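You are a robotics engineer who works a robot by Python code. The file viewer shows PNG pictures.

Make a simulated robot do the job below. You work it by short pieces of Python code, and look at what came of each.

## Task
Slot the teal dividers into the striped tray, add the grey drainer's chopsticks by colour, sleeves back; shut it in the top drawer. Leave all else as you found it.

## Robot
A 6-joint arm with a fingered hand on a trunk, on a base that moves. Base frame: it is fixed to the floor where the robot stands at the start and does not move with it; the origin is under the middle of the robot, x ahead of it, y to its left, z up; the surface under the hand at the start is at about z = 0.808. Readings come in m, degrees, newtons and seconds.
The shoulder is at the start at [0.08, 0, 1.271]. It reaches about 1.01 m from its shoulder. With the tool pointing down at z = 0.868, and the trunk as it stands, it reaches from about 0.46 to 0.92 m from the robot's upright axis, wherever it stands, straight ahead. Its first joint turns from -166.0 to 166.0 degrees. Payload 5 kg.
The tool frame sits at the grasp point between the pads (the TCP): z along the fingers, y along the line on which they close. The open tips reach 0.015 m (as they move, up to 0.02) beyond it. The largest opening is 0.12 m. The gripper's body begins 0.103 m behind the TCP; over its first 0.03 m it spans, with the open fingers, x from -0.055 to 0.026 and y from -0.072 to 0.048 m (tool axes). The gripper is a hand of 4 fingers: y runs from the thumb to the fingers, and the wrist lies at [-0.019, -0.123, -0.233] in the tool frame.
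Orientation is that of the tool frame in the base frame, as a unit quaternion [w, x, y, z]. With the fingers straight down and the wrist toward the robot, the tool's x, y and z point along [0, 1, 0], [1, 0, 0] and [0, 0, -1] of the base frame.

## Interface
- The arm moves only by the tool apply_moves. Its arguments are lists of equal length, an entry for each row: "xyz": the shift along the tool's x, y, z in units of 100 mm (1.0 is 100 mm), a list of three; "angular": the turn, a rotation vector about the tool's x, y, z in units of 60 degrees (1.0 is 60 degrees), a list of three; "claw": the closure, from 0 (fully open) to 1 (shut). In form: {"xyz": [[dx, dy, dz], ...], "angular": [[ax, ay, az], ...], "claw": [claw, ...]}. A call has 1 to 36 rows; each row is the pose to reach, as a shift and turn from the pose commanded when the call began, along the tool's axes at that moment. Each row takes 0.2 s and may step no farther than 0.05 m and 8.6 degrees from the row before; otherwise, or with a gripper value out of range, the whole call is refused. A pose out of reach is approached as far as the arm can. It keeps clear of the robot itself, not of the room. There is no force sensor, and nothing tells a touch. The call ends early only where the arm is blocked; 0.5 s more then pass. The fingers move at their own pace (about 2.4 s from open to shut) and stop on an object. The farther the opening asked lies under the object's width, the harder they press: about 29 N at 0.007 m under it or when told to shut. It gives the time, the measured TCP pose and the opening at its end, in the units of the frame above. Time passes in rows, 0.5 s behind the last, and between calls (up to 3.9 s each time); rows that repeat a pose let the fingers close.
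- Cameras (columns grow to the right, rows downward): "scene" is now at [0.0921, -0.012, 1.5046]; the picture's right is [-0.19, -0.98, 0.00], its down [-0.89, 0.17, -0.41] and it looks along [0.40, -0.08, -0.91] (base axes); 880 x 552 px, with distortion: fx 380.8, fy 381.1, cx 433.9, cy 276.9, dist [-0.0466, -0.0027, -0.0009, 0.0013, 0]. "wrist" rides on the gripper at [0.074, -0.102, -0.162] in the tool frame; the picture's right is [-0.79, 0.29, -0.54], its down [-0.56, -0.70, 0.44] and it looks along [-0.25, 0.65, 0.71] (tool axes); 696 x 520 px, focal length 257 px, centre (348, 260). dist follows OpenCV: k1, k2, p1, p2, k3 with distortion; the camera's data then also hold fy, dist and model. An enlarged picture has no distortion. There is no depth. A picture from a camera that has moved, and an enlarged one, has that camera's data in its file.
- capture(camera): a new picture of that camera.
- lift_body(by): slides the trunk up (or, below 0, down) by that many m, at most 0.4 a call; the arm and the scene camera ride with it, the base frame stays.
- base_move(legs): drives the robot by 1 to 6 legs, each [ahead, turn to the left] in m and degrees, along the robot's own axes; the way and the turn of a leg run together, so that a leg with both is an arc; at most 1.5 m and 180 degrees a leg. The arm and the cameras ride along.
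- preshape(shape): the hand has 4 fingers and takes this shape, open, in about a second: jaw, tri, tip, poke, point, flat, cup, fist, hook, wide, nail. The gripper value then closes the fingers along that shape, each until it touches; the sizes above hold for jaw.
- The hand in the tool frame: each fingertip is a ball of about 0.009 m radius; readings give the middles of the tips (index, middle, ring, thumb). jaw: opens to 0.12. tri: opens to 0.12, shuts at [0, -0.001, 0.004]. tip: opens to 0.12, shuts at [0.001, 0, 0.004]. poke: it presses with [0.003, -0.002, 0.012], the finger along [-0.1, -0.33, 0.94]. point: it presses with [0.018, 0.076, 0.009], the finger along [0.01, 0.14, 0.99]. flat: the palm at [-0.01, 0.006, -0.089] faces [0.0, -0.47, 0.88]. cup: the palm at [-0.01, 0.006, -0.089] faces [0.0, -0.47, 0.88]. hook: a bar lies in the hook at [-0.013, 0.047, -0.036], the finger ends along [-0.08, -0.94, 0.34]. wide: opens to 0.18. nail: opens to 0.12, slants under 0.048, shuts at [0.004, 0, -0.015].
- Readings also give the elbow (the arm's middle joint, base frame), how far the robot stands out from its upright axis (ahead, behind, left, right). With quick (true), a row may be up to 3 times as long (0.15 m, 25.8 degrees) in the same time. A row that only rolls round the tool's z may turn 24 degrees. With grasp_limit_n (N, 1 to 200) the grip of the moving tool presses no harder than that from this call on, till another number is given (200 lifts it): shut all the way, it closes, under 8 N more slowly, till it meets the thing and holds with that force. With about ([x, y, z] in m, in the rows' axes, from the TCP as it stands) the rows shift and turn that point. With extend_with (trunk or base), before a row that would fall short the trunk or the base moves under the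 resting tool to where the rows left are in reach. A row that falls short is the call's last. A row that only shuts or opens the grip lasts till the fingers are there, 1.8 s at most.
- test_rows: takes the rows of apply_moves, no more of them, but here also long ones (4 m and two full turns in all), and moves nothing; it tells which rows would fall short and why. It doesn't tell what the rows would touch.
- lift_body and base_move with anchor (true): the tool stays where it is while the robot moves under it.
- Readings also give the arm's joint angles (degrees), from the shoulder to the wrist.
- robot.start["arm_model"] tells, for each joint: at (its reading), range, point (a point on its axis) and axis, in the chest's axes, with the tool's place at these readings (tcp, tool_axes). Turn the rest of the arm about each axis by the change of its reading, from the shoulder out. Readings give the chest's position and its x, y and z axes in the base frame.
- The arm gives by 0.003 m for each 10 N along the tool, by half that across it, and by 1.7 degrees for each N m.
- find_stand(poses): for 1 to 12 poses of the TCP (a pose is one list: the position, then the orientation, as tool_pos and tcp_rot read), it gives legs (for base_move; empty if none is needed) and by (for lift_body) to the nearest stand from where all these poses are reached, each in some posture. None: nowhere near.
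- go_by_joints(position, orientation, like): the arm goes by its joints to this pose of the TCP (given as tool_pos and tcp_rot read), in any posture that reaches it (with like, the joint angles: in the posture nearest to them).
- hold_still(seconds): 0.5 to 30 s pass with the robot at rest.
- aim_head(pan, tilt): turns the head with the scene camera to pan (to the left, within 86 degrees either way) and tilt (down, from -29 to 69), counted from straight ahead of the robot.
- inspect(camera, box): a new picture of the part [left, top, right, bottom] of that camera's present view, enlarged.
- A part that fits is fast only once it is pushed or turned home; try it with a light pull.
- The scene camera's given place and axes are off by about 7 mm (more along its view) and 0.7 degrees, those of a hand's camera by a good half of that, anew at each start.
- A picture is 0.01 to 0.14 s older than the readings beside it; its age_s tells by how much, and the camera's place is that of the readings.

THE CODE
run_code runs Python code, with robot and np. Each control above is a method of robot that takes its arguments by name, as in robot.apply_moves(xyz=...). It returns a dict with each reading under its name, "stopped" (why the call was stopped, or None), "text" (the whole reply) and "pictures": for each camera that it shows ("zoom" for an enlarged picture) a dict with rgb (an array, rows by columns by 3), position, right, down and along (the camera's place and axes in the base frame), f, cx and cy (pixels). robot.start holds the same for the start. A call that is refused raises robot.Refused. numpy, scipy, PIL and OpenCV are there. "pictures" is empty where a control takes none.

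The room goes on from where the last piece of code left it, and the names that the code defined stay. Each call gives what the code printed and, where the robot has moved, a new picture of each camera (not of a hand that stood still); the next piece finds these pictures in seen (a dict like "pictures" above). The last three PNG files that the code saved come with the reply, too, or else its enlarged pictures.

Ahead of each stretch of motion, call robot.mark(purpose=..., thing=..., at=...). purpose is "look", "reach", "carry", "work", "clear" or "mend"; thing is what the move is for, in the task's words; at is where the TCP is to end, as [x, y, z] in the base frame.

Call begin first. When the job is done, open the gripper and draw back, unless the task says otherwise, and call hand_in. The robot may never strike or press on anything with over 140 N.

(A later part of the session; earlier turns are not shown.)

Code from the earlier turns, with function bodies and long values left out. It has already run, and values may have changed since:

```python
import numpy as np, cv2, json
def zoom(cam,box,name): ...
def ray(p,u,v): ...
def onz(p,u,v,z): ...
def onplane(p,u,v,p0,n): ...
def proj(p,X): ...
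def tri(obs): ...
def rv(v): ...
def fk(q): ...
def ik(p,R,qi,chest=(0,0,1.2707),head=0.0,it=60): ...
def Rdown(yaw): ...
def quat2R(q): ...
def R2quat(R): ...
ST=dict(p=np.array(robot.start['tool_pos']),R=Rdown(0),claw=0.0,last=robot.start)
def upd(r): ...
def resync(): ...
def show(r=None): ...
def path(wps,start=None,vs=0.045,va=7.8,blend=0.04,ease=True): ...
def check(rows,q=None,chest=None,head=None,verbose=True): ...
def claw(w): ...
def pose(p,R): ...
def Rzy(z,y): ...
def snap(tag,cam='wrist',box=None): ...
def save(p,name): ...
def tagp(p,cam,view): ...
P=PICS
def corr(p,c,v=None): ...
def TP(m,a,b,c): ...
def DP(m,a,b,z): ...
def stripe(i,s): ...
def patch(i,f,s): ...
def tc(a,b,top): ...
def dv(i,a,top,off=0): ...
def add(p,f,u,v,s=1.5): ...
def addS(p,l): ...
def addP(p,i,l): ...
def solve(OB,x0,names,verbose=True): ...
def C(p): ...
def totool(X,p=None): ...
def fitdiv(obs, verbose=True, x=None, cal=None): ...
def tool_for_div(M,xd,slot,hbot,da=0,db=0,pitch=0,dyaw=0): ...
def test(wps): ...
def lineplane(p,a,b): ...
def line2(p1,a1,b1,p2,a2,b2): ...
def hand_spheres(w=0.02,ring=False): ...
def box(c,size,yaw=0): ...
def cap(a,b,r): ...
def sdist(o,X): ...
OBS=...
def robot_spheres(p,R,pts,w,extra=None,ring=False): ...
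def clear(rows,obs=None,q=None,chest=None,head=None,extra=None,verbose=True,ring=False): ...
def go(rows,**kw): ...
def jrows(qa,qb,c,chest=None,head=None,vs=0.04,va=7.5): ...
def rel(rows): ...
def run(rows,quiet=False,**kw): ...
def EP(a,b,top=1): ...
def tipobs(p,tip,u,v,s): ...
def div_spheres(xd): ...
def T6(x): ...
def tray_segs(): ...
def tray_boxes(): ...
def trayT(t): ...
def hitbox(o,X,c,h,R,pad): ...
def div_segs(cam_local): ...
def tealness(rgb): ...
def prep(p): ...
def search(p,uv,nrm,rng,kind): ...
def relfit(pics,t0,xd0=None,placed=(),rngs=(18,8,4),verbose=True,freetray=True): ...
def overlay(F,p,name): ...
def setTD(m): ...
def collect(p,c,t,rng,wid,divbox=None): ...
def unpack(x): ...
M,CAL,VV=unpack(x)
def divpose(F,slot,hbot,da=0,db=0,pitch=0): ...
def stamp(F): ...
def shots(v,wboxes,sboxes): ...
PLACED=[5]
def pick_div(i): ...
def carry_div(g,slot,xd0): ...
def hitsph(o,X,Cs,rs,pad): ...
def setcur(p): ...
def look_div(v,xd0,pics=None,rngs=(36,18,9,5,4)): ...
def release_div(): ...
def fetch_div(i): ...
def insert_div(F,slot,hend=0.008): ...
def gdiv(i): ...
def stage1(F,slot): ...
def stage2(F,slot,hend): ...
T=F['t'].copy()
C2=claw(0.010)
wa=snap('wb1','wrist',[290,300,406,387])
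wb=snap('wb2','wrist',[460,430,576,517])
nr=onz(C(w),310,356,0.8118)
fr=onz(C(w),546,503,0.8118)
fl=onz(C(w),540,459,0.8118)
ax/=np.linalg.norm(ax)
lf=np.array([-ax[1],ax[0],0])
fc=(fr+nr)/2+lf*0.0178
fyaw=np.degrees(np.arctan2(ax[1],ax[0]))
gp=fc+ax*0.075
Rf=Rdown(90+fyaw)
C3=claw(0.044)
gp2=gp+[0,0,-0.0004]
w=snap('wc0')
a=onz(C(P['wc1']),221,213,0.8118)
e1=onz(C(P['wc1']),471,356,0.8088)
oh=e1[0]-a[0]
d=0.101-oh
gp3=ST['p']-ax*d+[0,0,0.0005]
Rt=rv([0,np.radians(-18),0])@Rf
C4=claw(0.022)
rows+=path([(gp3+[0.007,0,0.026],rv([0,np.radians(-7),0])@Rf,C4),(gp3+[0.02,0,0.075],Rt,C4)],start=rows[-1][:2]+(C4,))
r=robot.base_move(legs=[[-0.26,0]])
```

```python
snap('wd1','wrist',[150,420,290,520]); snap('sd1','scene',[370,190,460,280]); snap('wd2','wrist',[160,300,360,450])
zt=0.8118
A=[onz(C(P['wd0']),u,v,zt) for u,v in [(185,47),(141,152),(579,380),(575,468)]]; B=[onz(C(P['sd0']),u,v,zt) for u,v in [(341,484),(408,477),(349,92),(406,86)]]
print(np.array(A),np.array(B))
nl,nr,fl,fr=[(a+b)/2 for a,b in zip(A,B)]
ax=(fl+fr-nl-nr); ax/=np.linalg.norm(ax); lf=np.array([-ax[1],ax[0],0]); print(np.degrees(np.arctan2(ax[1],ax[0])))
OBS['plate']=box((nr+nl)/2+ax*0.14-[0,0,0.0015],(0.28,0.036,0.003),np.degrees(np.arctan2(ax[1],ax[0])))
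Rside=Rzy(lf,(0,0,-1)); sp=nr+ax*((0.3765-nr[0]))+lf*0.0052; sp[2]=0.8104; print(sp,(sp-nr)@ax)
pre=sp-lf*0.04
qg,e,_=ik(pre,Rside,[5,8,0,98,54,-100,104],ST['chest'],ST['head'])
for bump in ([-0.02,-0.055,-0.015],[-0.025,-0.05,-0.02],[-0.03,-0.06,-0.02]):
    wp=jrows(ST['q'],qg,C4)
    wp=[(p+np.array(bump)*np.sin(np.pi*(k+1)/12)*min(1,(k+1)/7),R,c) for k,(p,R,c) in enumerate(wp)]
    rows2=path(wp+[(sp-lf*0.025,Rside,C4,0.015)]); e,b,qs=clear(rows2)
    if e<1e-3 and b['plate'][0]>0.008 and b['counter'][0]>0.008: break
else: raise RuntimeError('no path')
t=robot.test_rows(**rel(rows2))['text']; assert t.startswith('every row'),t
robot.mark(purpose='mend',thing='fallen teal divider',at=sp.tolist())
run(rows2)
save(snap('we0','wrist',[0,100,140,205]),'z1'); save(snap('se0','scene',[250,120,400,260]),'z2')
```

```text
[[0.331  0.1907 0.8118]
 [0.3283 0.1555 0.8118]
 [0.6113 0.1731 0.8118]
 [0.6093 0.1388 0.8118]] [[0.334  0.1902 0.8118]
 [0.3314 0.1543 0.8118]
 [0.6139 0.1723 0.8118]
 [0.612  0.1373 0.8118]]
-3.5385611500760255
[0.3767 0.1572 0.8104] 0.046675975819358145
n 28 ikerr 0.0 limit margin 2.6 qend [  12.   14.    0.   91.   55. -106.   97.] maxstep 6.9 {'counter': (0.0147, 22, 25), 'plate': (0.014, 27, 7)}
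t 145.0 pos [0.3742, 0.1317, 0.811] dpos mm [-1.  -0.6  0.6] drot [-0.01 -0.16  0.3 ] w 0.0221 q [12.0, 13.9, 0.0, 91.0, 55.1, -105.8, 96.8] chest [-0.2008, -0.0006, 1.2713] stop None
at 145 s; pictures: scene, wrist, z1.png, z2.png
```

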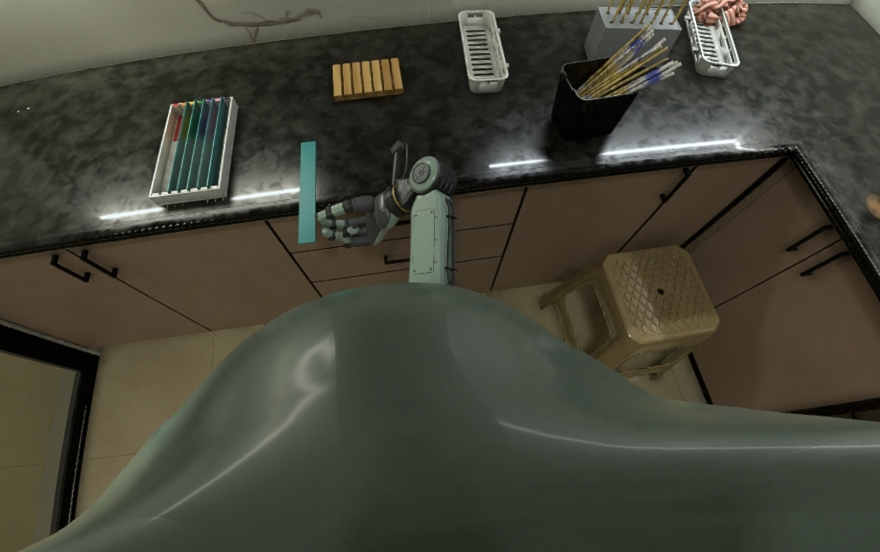

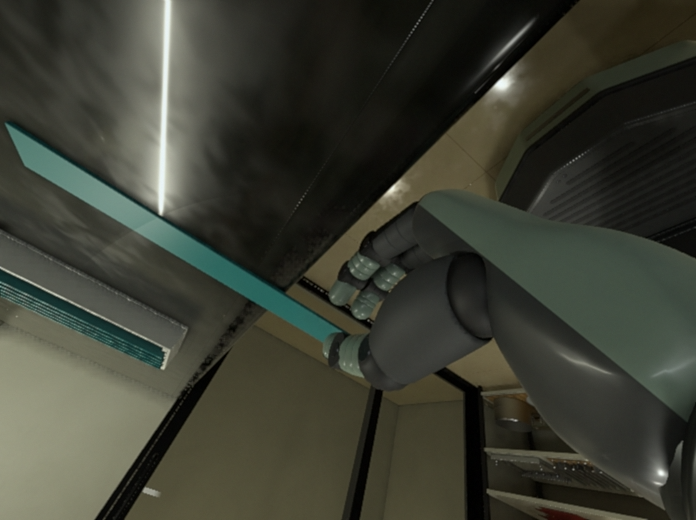

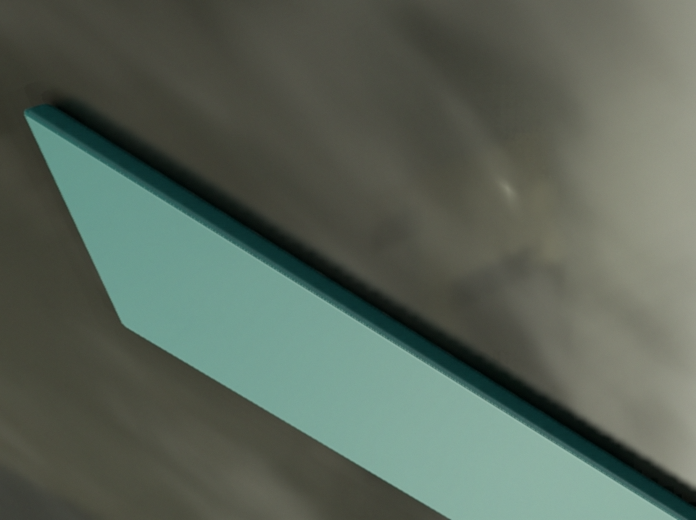

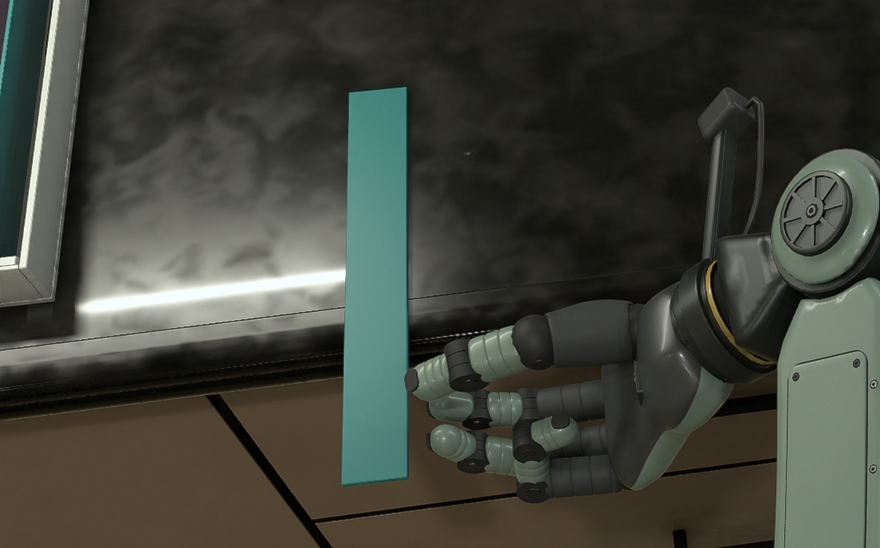

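```python
nr2=onz(C(P['se0']),408,477,zt); print(nr2,totool(nr2),tri([(C(P['se0']),406,86),(C(P['we0']),24,112)]),tri([(C(P['se0']),349,92),(C(P['we0']),123,324)]))
dz=totool(nr2)[2]+0.0055; print('advance',dz); assert 0.02<dz<0.032
sp=ST['p']+lf*dz+ax*0.004
rows=path([(sp,Rside,None)],vs=0.012); rows=[(p,R,claw(0.012)) for p,R,c in rows]+[(sp,Rside,1.0)]
go(rows,grasp_limit_n=6); print(ST['last']['fingertips'])
OBS.pop('plate',None)
robot.mark(purpose='carry',thing='teal divider',at=[0.735,0.467,0.89])
rows=path([(sp+[0.003,0.004,0.02],Rside,1.0,0.01),(sp+[0.008,0.02,0.06],Rside,1.0,0.02),(sp+[0.02,0.04,0.10],Rside,1.0,0.025)])
go(rows); print(ST['last']['fingertips'])
```

```text
[0.3309 0.1545 0.8118] [-0.0445 -0.0009  0.0203] (array([0.6138, 0.1381, 0.8095]), [0.0004911574645817869, 0.0004911574645817297]) (array([0.6157, 0.1732, 0.8097]), [0.000364614315130494, 0.0003646143151305501])
advance 0.025793422234199816
n 6 ikerr 0.0 limit margin 9.8 qend [   9.   14.    0.   91.   55. -103.   99.] maxstep 1.1 {'counter': (0.0162, 5, 25), 'plate': (-0.0021, 5, 0)}
t 147.5 pos [0.38, 0.1586, 0.8109] dpos mm [-0.8  0.8  0.5] drot [-0.09 -0.16  0.13] w 0.0002 q [8.9, 13.9, 0.0, 90.8, 54.7, -103.2, 98.5] chest [-0.2008, -0.0006, 1.2713] stop None
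[[0.0112, 0.0085, 0.005], [-0.0109, 0.0077, 0.0054], [-0.0333, -0.0076, -0.0713], [-0.0002, -0.0098, 0.0027]]
n 9 ikerr 0.0 limit margin 7.7 qend [   4.   20.    0.  100.   57. -107.  114.] maxstep 2.8 {'counter': (0.0133, 3, 25)}
t 149.7 pos [0.3981, 0.1974, 0.9108] dpos mm [-2.7 -0.4  0.4] drot [-0.16  0.01  0.3 ] w 0.0002 q [3.9, 19.8, 0.0, 99.9, 56.9, -107.9, 114.0] chest [-0.2008, -0.0007, 1.2713] stop None
[[0.0117, 0.0076, 0.0049], [-0.0128, 0.0073, 0.0047], [-0.0332, -0.0051, -0.0779], [0.0009, -0.0101, 0.003]]
at 150 s; pictures: scene, wrist
```

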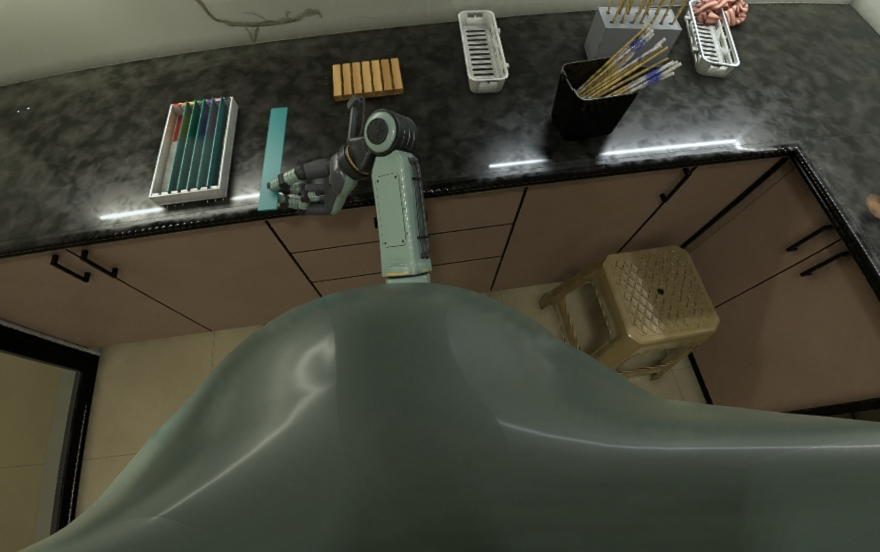

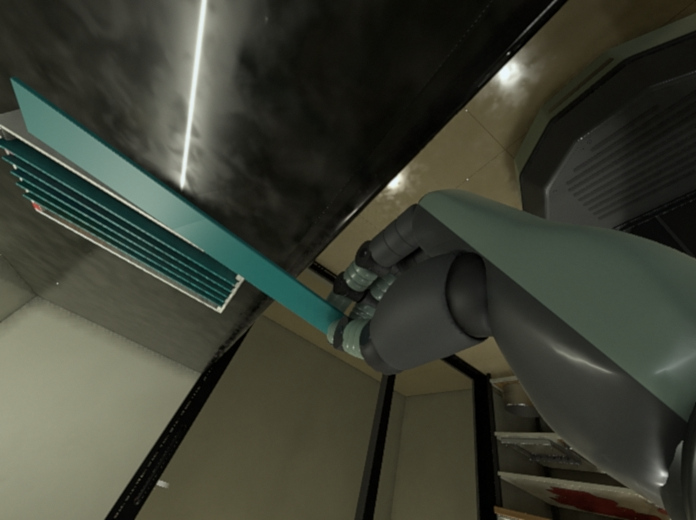

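```python
r=robot.base_move(legs=[[0.26,0]]); upd(r); resync(); show(); print(r['fingertips'])
pw=snap('wf0','wrist',[0,60,116,147]); ps=snap('sf0','scene',[220,60,380,220]); pw2=snap('wf1','wrist',[120,150,330,330])
setcur(pw)
# start from the first recovery's pose in the hand and let the edges refine it
xg=np.r_[0.090,0.003,-0.005,np.radians([4,1,2.0])]
Fq=relfit([pw,pw2,ps],T,xg,placed=PLACED,rngs=(60,40,20,10,5),freetray=False); overlay(Fq,pw,'z1'); overlay(Fq,ps,'z2')
```

```text
t 151.8 pos [0.659, 0.1961, 0.9112] dpos mm [0. 0. 0.] drot [0. 0. 0.] w 0.0002 q [3.9, 19.8, 0.0, 99.7, 56.9, -107.8, 113.9] chest [0.058, -0.0009, 1.2716] stop None
[[0.0117, 0.0076, 0.0049], [-0.0128, 0.0073, 0.0047], [-0.0332, -0.0051, -0.0779], [0.0009, -0.0101, 0.003]]
{('wrist', 'dv'): (127, 0.16), ('wrist', 'wo'): (30, 0.15), ('wrist', 'eo'): (40, 0.97), ('wrist', 'pa'): (10, 1.04), ('scene', 'eo'): (23, 0.02), ('scene', 'wb'): (30, 0.04), ('scene', 'pa'): (27, 0.97), ('scene', 'dv'): (188, 1.01)}
tray [0.6394 0.4185] -3.39 views [-0.7 -0.4  0.   0.6 -0.1 -0.4 -0.6  1.1 -0.1 -2.1  3.8  1. ]
xd [93.   2.3 -6.7] [2.23 1.24 2.84]
  nearB [ 266.6 -194.4   94.6]  farB [ -13.8 -189.   108.3]  nearT [ 265.9 -230.1   93.3]  farT [ -14.5 -224.6  106.9]
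at 152 s; pictures: scene, wrist, z1.png, z2.png
```

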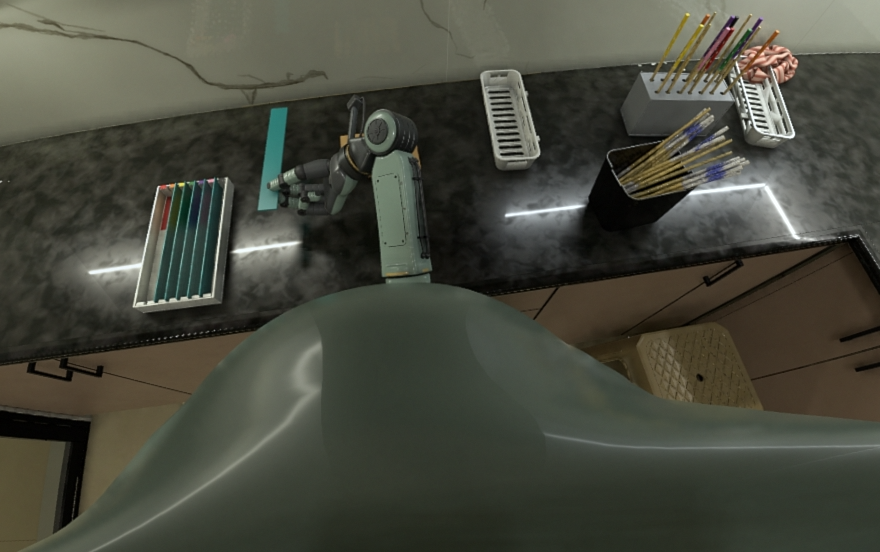

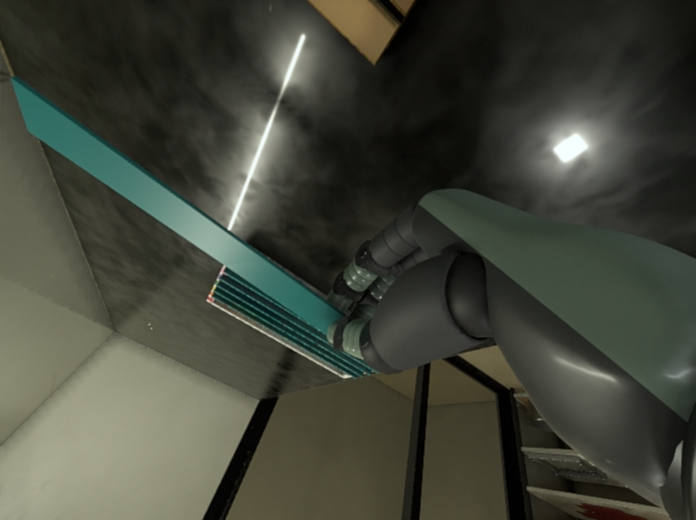

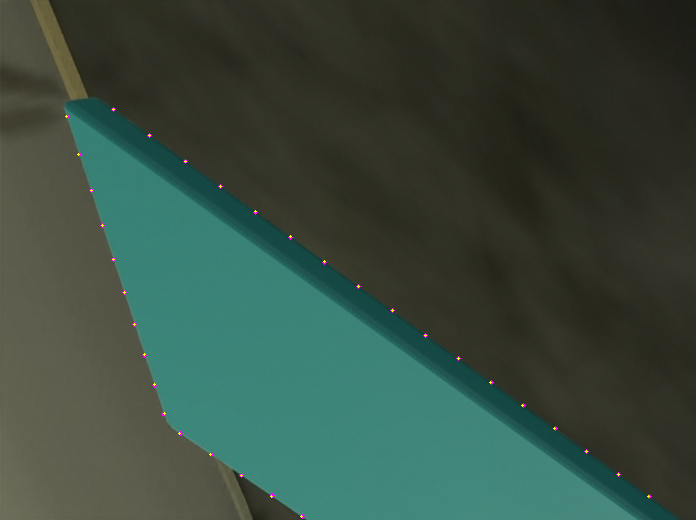

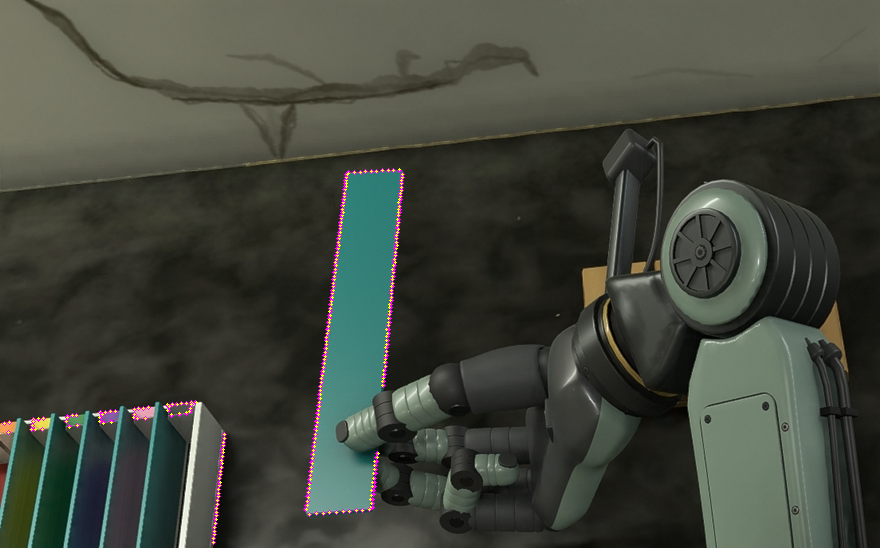

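```python
xd=Fq['xd']+np.r_[0,-0.003,0.0035,np.radians([0.3,-2.0,-1.85])]
m=dict(M,tx=T[0],ty=T[1],tyaw=T[2]); p,R=tool_for_div(m,xd,0,0.052); print(p)
qe,e,_=ik(p+[0,-0.01,0.025],R,[-28,48,0,62,33,-92,-55],ST['chest'],ST['head']); print(qe,e)
rows=path(jrows(ST['q'],qe,1.0)+[(p,R,1.0,0.015)],va=6.5)
t=robot.test_rows(**rel(rows))['text']; assert t.startswith('every row'),t
e,b,qs=clear(rows,extra=div_spheres(xd)); assert b['tray'][0]>0.008
run(rows); print(ST['last']['fingertips'])
def shots2(v): return shots(v,[[0,70,140,175],[300,290,440,395],[110,110,250,215],[220,200,360,305],[0,150,140,255]],[[120,245,210,320],[110,190,230,320]])
F=look_div('g',xd,shots2('g'),rngs=(60,40,20,10,5))
```

```text
[0.7356 0.4701 0.8923]
[-28.2183  56.3906   0.      51.183   33.7208 -86.1956 -55.0712] 1.1887437524005585e-07
n 32 ikerr 0.0 limit margin 7.6 qend [-29.  57.   0.  47.  34. -82. -57.] maxstep 6.2 {'counter': (0.0457, 19, 37), 'tray': (0.0072, 19, 37)}
Traceback (most recent call last):
  File "code67", line 7, in <module>
    e,b,qs=clear(rows,extra=div_spheres(xd)); assert b['tray'][0]>0.008
                                                     ^^^^^^^^^^^^^^^^^^
AssertionError
at 152 s; pictures: scene, wrist
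```

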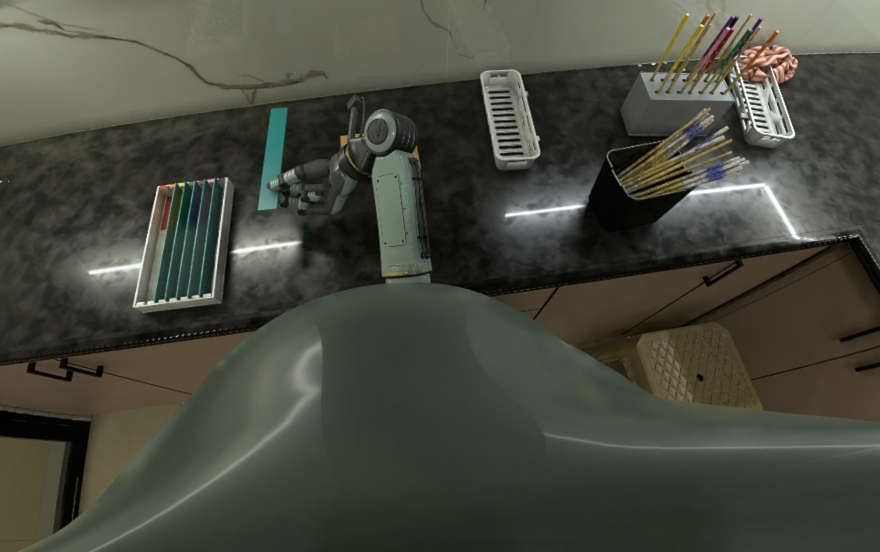

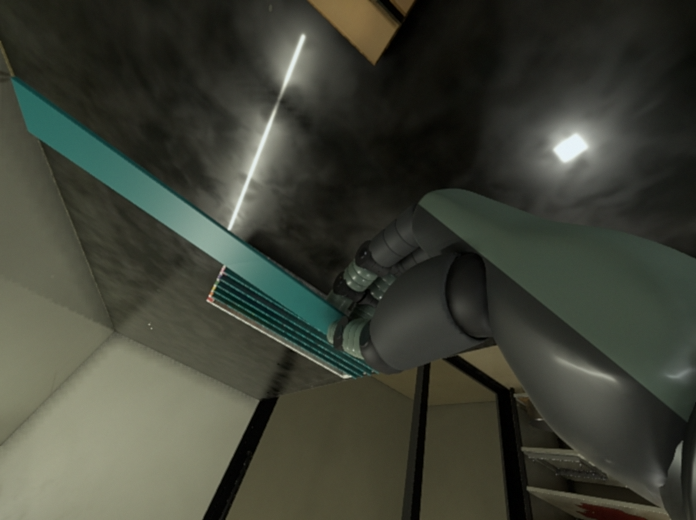

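```python
wp=[(pp+[0,0,0.02*np.sin(np.pi*(k+1)/12)],RR,c) for k,(pp,RR,c) in enumerate(jrows(ST['q'],qe,1.0))]
rows=path(wp+[(p,R,1.0,0.015)],va=6.5)
t=robot.test_rows(**rel(rows))['text']; assert t.startswith('every row'),t
e,b,qs=clear(rows,extra=div_spheres(xd)); assert b['tray'][0]>0.01
run(rows); print(ST['last']['fingertips'])
def shots2(v): return shots(v,[[0,70,140,175],[300,290,440,395],[110,110,250,215],[220,200,360,305],[0,150,140,255]],[[120,245,210,320],[110,190,230,320]])
F=look_div('g',xd,shots2('g'),rngs=(60,40,20,10,5))
```

```text
n 32 ikerr 0.0 limit margin 7.6 qend [-29.  57.   0.  47.  34. -82. -57.] maxstep 6.1 {'tray': (0.0124, 31, 37)}
t 158.5 pos [0.7372, 0.4706, 0.8924] dpos mm [1.6 0.5 0.1] drot [ 0.2   0.12 -0.35] w 0.0002 q [-28.8, 56.4, 0.0, 47.2, 33.8, -82.3, -56.5] chest [0.0587, -0.0002, 1.2705] stop None
[[0.0117, 0.0076, 0.0049], [-0.0115, 0.0089, 0.0053], [-0.0332, -0.0051, -0.0779], [0.0002, -0.0102, 0.003]]
{('wrist', 'eo'): (10, 0.27), ('wrist', 'dv'): (130, 0.22), ('wrist', 'st'): (20, 0.62), ('wrist', 'pa'): (7, 0.71), ('scene', 'wo'): (10, 0.5), ('scene', 'wb'): (4, 0.02), ('scene', 'eb'): (100, 0.15), ('scene', 'dv'): (246, 0.81), ('scene', 'st'): (27, 0.55)}
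tray [0.6403 0.419 ] -3.44 views [ 1.   0.6 -0.5  0.4 -0.2 -0.  -0.8 -0.1 -1.   0.3 -0.1  0. ]
xd [94.9 -3.9 -1.5] [ 2.73 -2.34 -0.63]
  nearB [-140.6   49.    46.9]  farB [140.1  55.3  54.2]  nearT [-141.5   49.    82.6]  farT [139.2  55.3  89.9]
at 159 s; pictures: scene, wrist, z1.png, z2.png, z3.png
```

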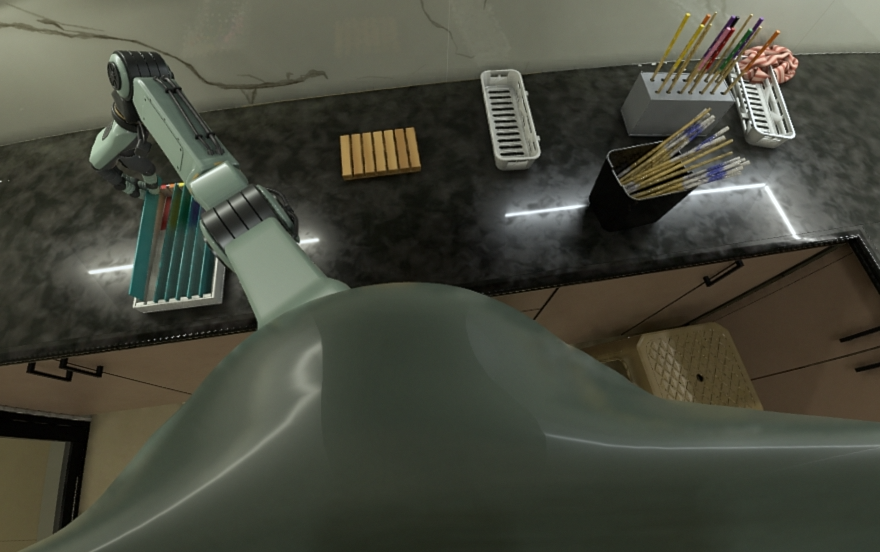

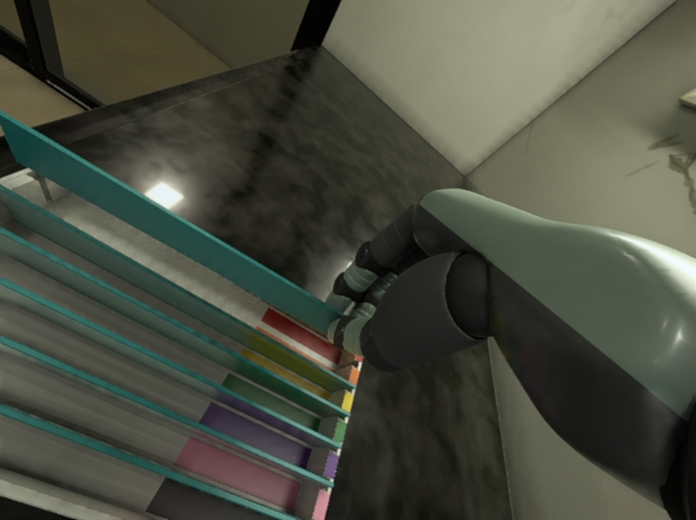

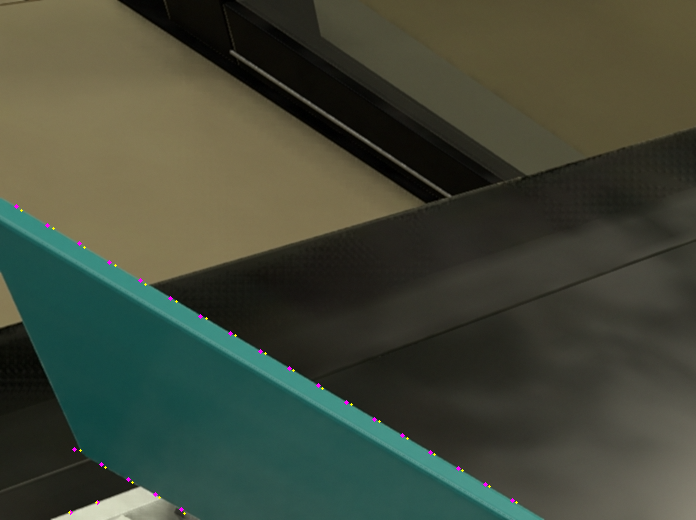

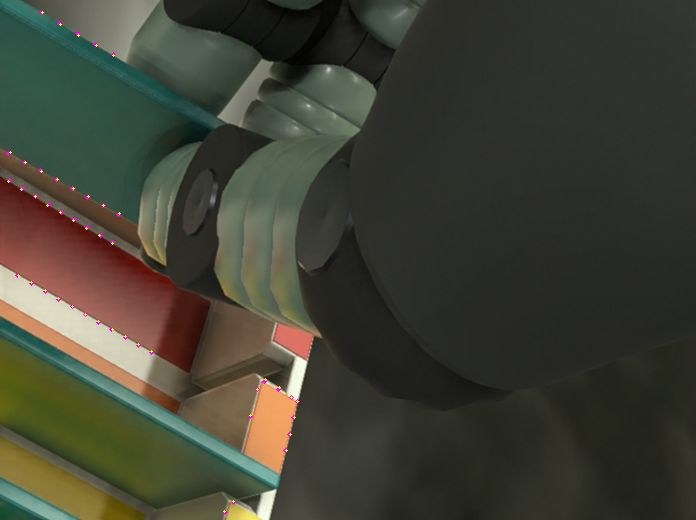

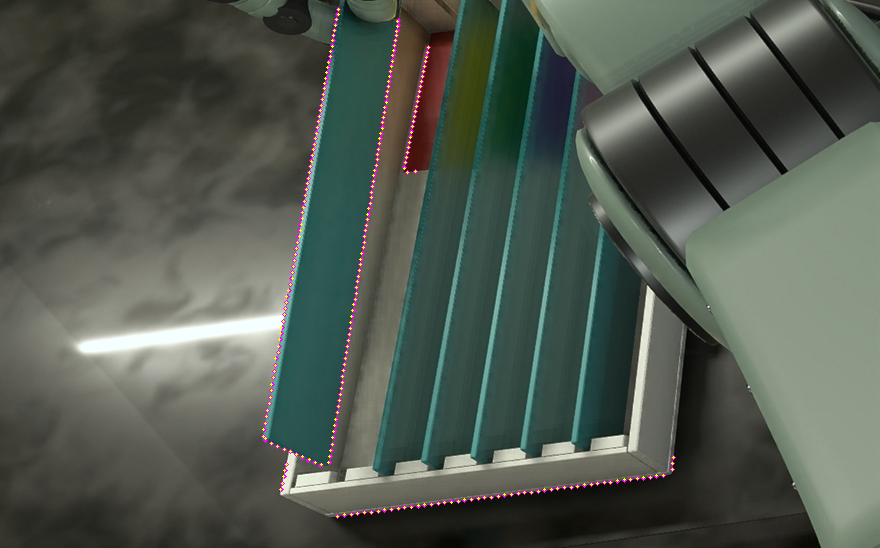

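```python
pics=[P['wg%d'%i] for i in range(5)]+[P['sg0'],P['sg1']]
PL=PLACED; PLACED=[1]; xg=F['xd']+np.r_[-0.001,0,0,0,0,0]
F=look_div('g',xg,pics,rngs=(24,16,8,5))
```

```text
{('wrist', 'eo'): (11, 0.32), ('wrist', 'dv'): (137, 0.28), ('wrist', 'st'): (20, 0.62), ('wrist', 'pa'): (7, 1.24), ('scene', 'wo'): (10, 0.51), ('scene', 'wb'): (3, 0.07), ('scene', 'eb'): (100, 0.02), ('scene', 'dv'): (245, 0.85), ('scene', 'st'): (27, 0.23)}
tray [0.6402 0.4185] -3.4 views [ 0.9  0.3 -0.3 -0.1 -0.4  0.1 -0.9 -0.5 -1.   0.3 -0.3 -0.5]
xd [94.2 -3.6 -0.4] [ 3.  -2.5 -0.5]
  nearB [-139.7   50.2   45.4]  farB [140.9  55.7  53.5]  nearT [-140.8   50.4   81.1]  farT [139.9  55.8  89.2]
at 159 s; pictures: z1.png, z2.png, z3.png
```

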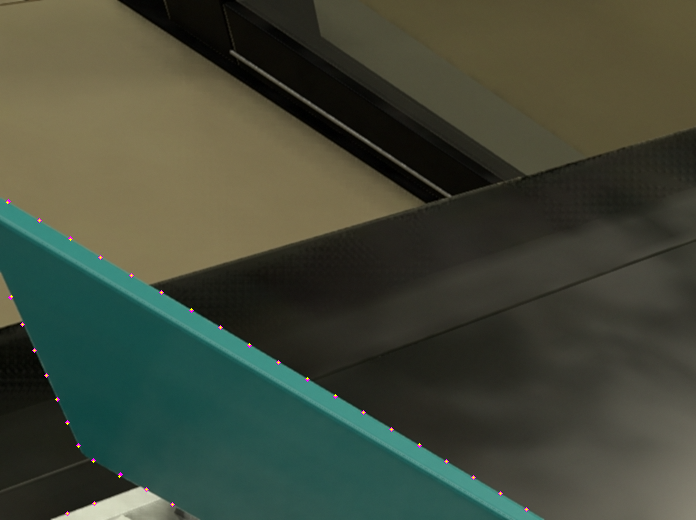

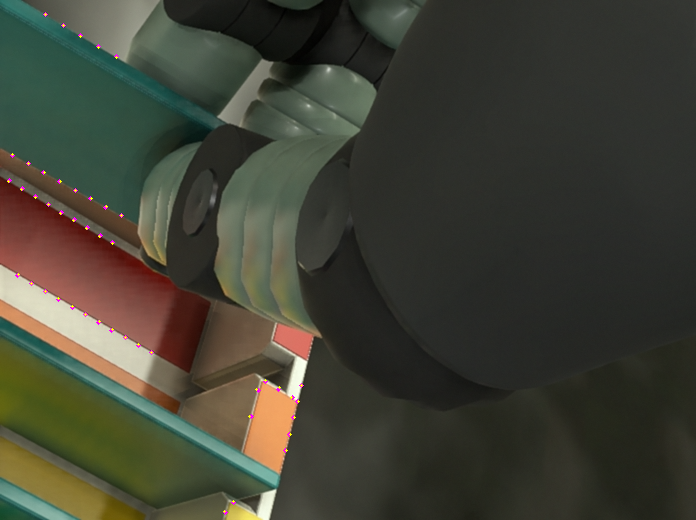

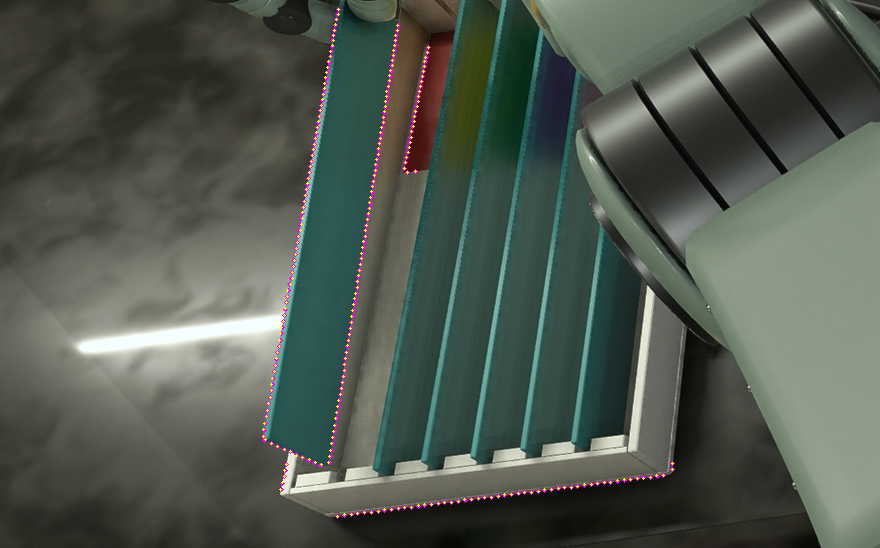

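```python
robot.mark(purpose='work',thing='teal divider',at=divpose(F,0,0.014)[0].tolist())
a=divpose(F,0,0.045,da=0.001,pitch=-1.5)
rows=[a+(1.0,)]+[divpose(F,0,h,da=0.001,pitch=pi)+(1.0,) for h,pi in [(0.040,-1.6),(0.0365,-1.6),(0.033,-1.6)]]
run(rows); print(ST['last']['fingertips'])
F=look_div('h',F['xd'],shots2('h'),rngs=(36,24,12,8,5))
```

```text
t 159.6 pos [0.7362, 0.4687, 0.8754] dpos mm [ 0.1 -1.3 -0.4] drot [-0.08  0.11 -0.27] w 0.0002 q [-28.8, 55.4, 0.0, 46.3, 33.7, -80.3, -56.8] chest [0.0588, -0.0004, 1.2705] stop None
[[0.0117, 0.0076, 0.0049], [-0.0115, 0.0089, 0.0053], [-0.0332, -0.0051, -0.0779], [0.0002, -0.0102, 0.003]]
{('wrist', 'eo'): (5, 0.37), ('wrist', 'dv'): (122, 0.21), ('wrist', 'st'): (10, 0.15), ('wrist', 'pa'): (5, 1.06), ('scene', 'wo'): (10, 0.08), ('scene', 'wb'): (8, 0.07), ('scene', 'eb'): (100, 0.02), ('scene', 'dv'): (226, 0.86), ('scene', 'st'): (2, 0.98)}
tray [0.6393 0.4181] -3.39 views [ 0.5  0.2 -0.1 -0.4  0.5 -0.1 -0.5 -0.7 -0.  -0.   0.6  0. ]
xd [93.8 -2.5 -0.4] [ 2.75 -2.1  -0.54]
  nearB [-139.6   54.1   29.5]  farB [141.1  54.7  35.5]  nearT [-140.4   54.1   65.2]  farT [140.4  54.7  71.2]
at 160 s; pictures: scene, wrist, z1.png, z2.png, z3.png
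```

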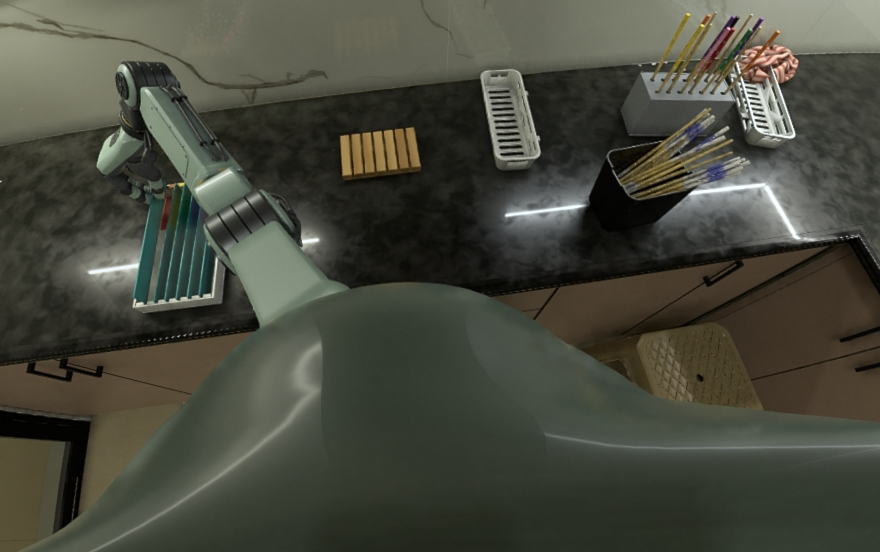

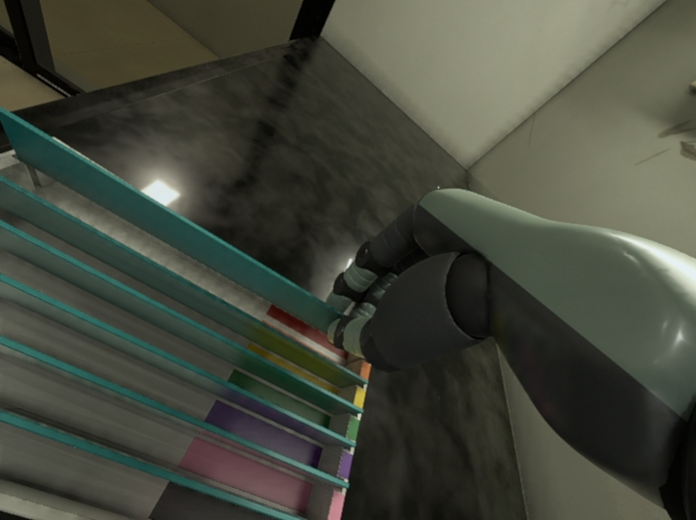

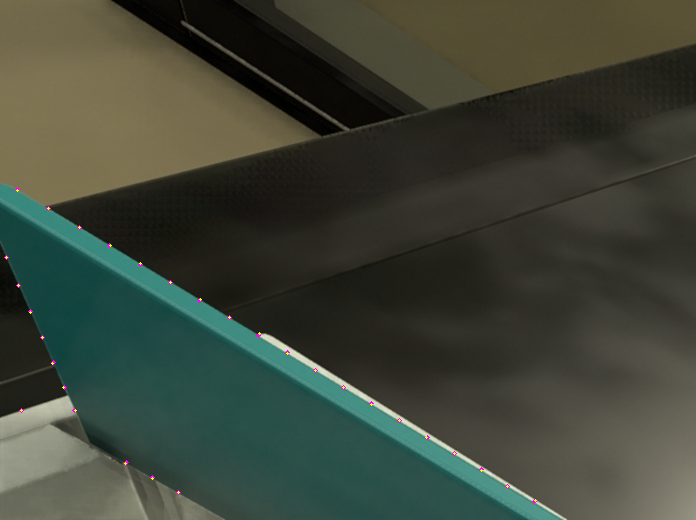

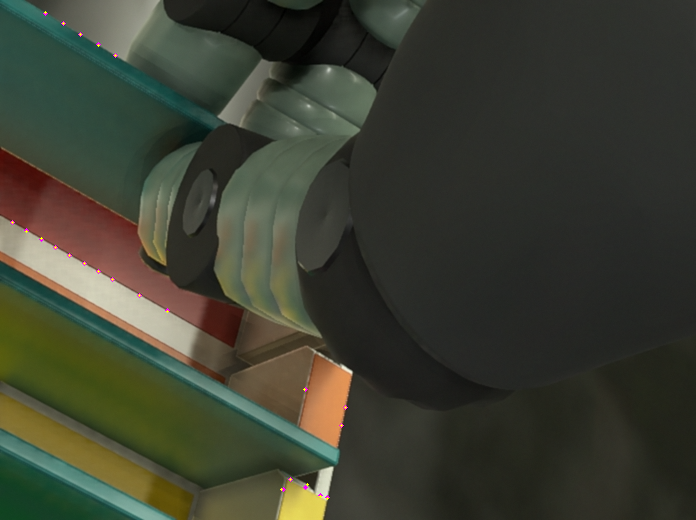

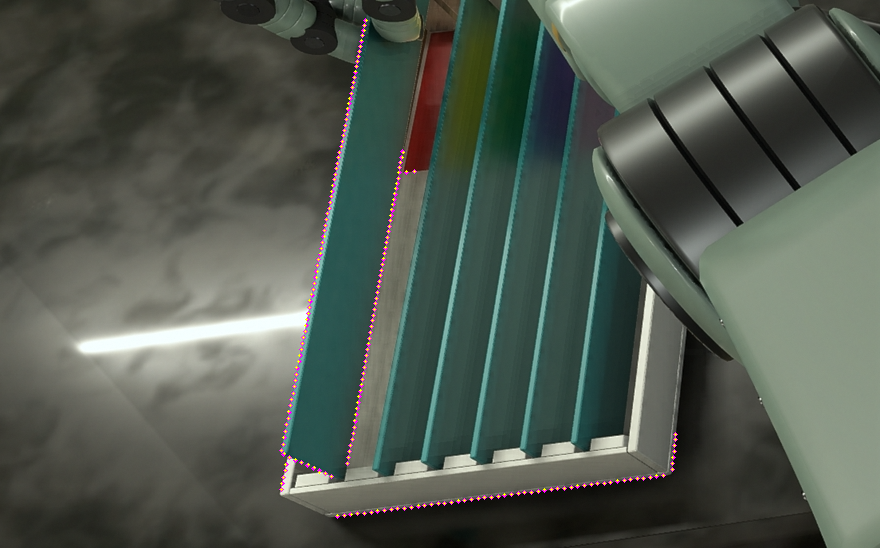

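```python
rows=[divpose(F,0,h,da=da,db=0.0002,pitch=pi)+(1.0,) for h,da,pi in [(0.0315,-0.0004,-1.4),(0.029,-0.0005,-1.3),(0.026,-0.0004,-1.0),(0.022,-0.0002,-0.6),(0.018,0,-0.2),(0.0138,0,0)]]
run(rows); print(ST['last']['fingertips'])
F=look_div('i',F['xd'],shots2('i'),rngs=(36,24,12,8,5))
```

```text
t 161.3 pos [0.7365, 0.4707, 0.8542] dpos mm [ 0.5  0.3 -0.9] drot [-0.15 -0.31 -0.02] w 0.0002 q [-28.7, 56.1, 0.0, 41.3, 34.6, -77.3, -58.8] chest [0.0586, -0.0005, 1.2705] stop None
[[0.0117, 0.0076, 0.0049], [-0.0108, 0.0078, 0.0044], [-0.0332, -0.0051, -0.0779], [0.0002, -0.0102, 0.003]]
{('wrist', 'wo'): (81, 0.11), ('wrist', 'eo'): (4, 1.0), ('wrist', 'dv'): (122, 0.27), ('wrist', 'pa'): (5, 0.33), ('scene', 'wo'): (114, 0.18), ('scene', 'wb'): (8, 0.08), ('scene', 'eb'): (100, 0.02), ('scene', 'dv'): (124, 0.11)}
tray [0.6401 0.4185] -3.37 views [ 0.5  0.3 -0.1 -0.3 -0.5 -0.1 -0.5 -0.5  0.4  0.1  0.7  0.1]
xd [93.6 -2.1  0.6] [ 4.91 -2.7  -0.38]
  nearB [-140.2   54.4    9.2]  farB [140.5  55.   14.1]  nearT [-140.9   55.8   44.9]  farT [139.9  56.3  49.8]
at 161 s; pictures: scene, wrist, z1.png, z2.png, z3.png
```

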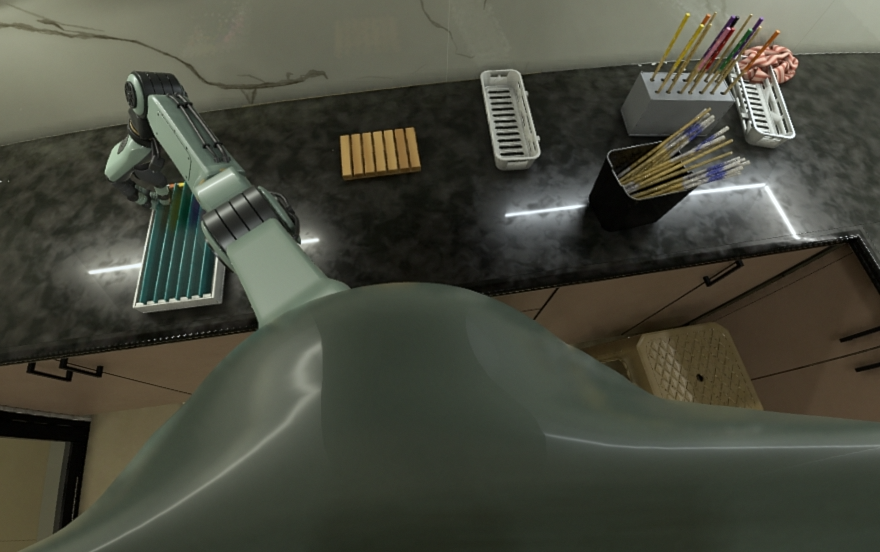

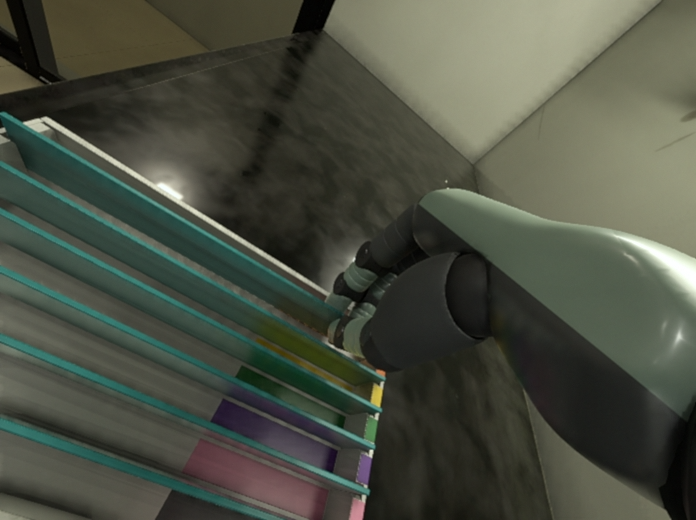

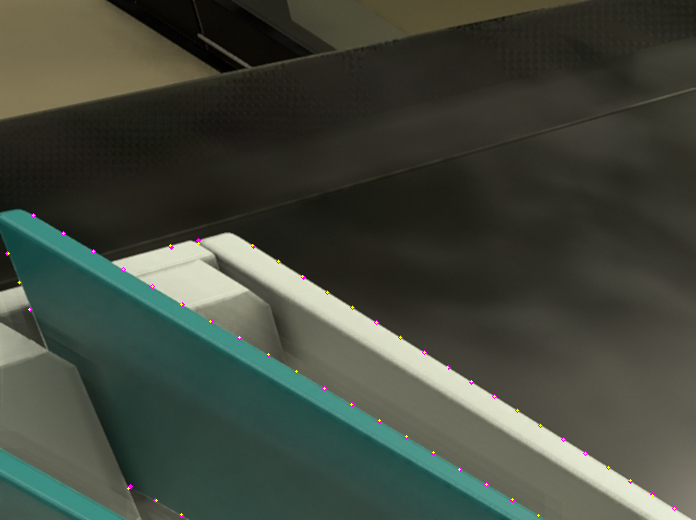

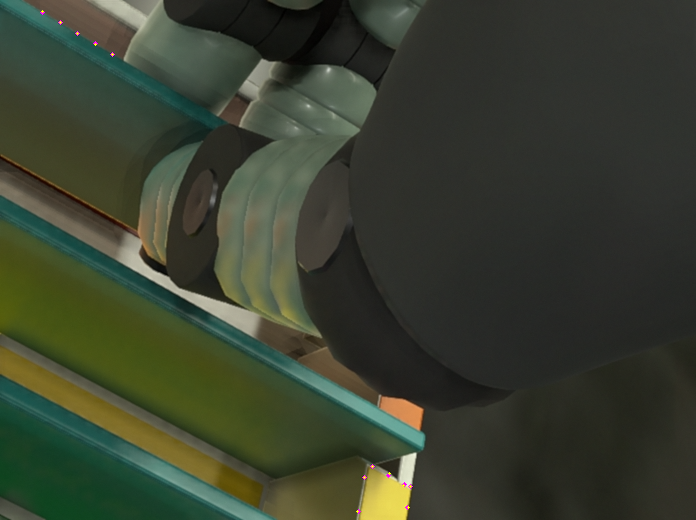

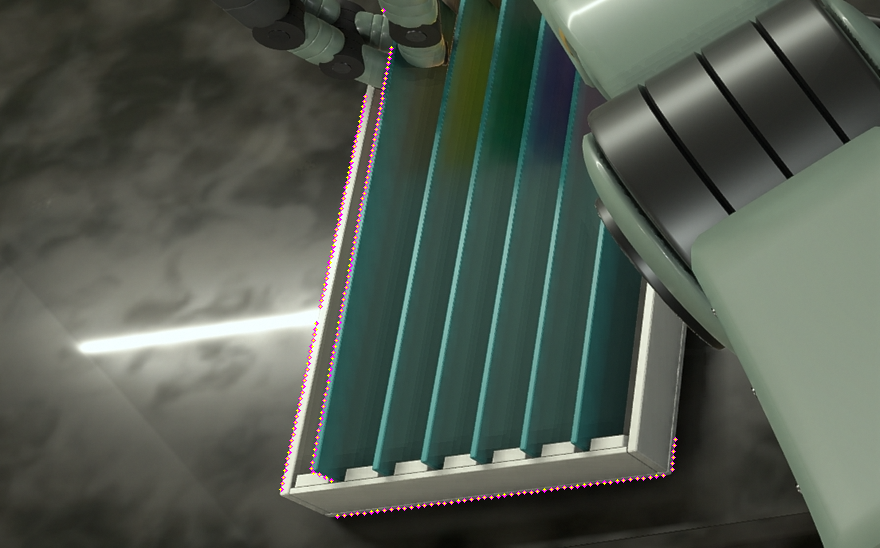

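```python
T=F['t'].copy(); release_div(); PLACED=[0,1,2,3,4,5]
save(snap('sj0','scene',[660,5,790,90]),'z1'); save(snap('sj1','scene',[615,55,745,140]),'z2'); save(snap('sj2','scene',[580,95,770,235]),'z3')
```

```text
t 163.1 pos [0.7369, 0.4709, 0.8745] dpos mm [ 0.9  0.5 -0.6] drot [-0.15 -0.31 -0.02] w 0.0029 q [-28.7, 56.4, 0.0, 43.9, 34.3, -79.8, -57.1] chest [0.0585, -0.0005, 1.2705] stop None
at 163 s; pictures: scene, wrist, z1.png, z2.png, z3.png
```

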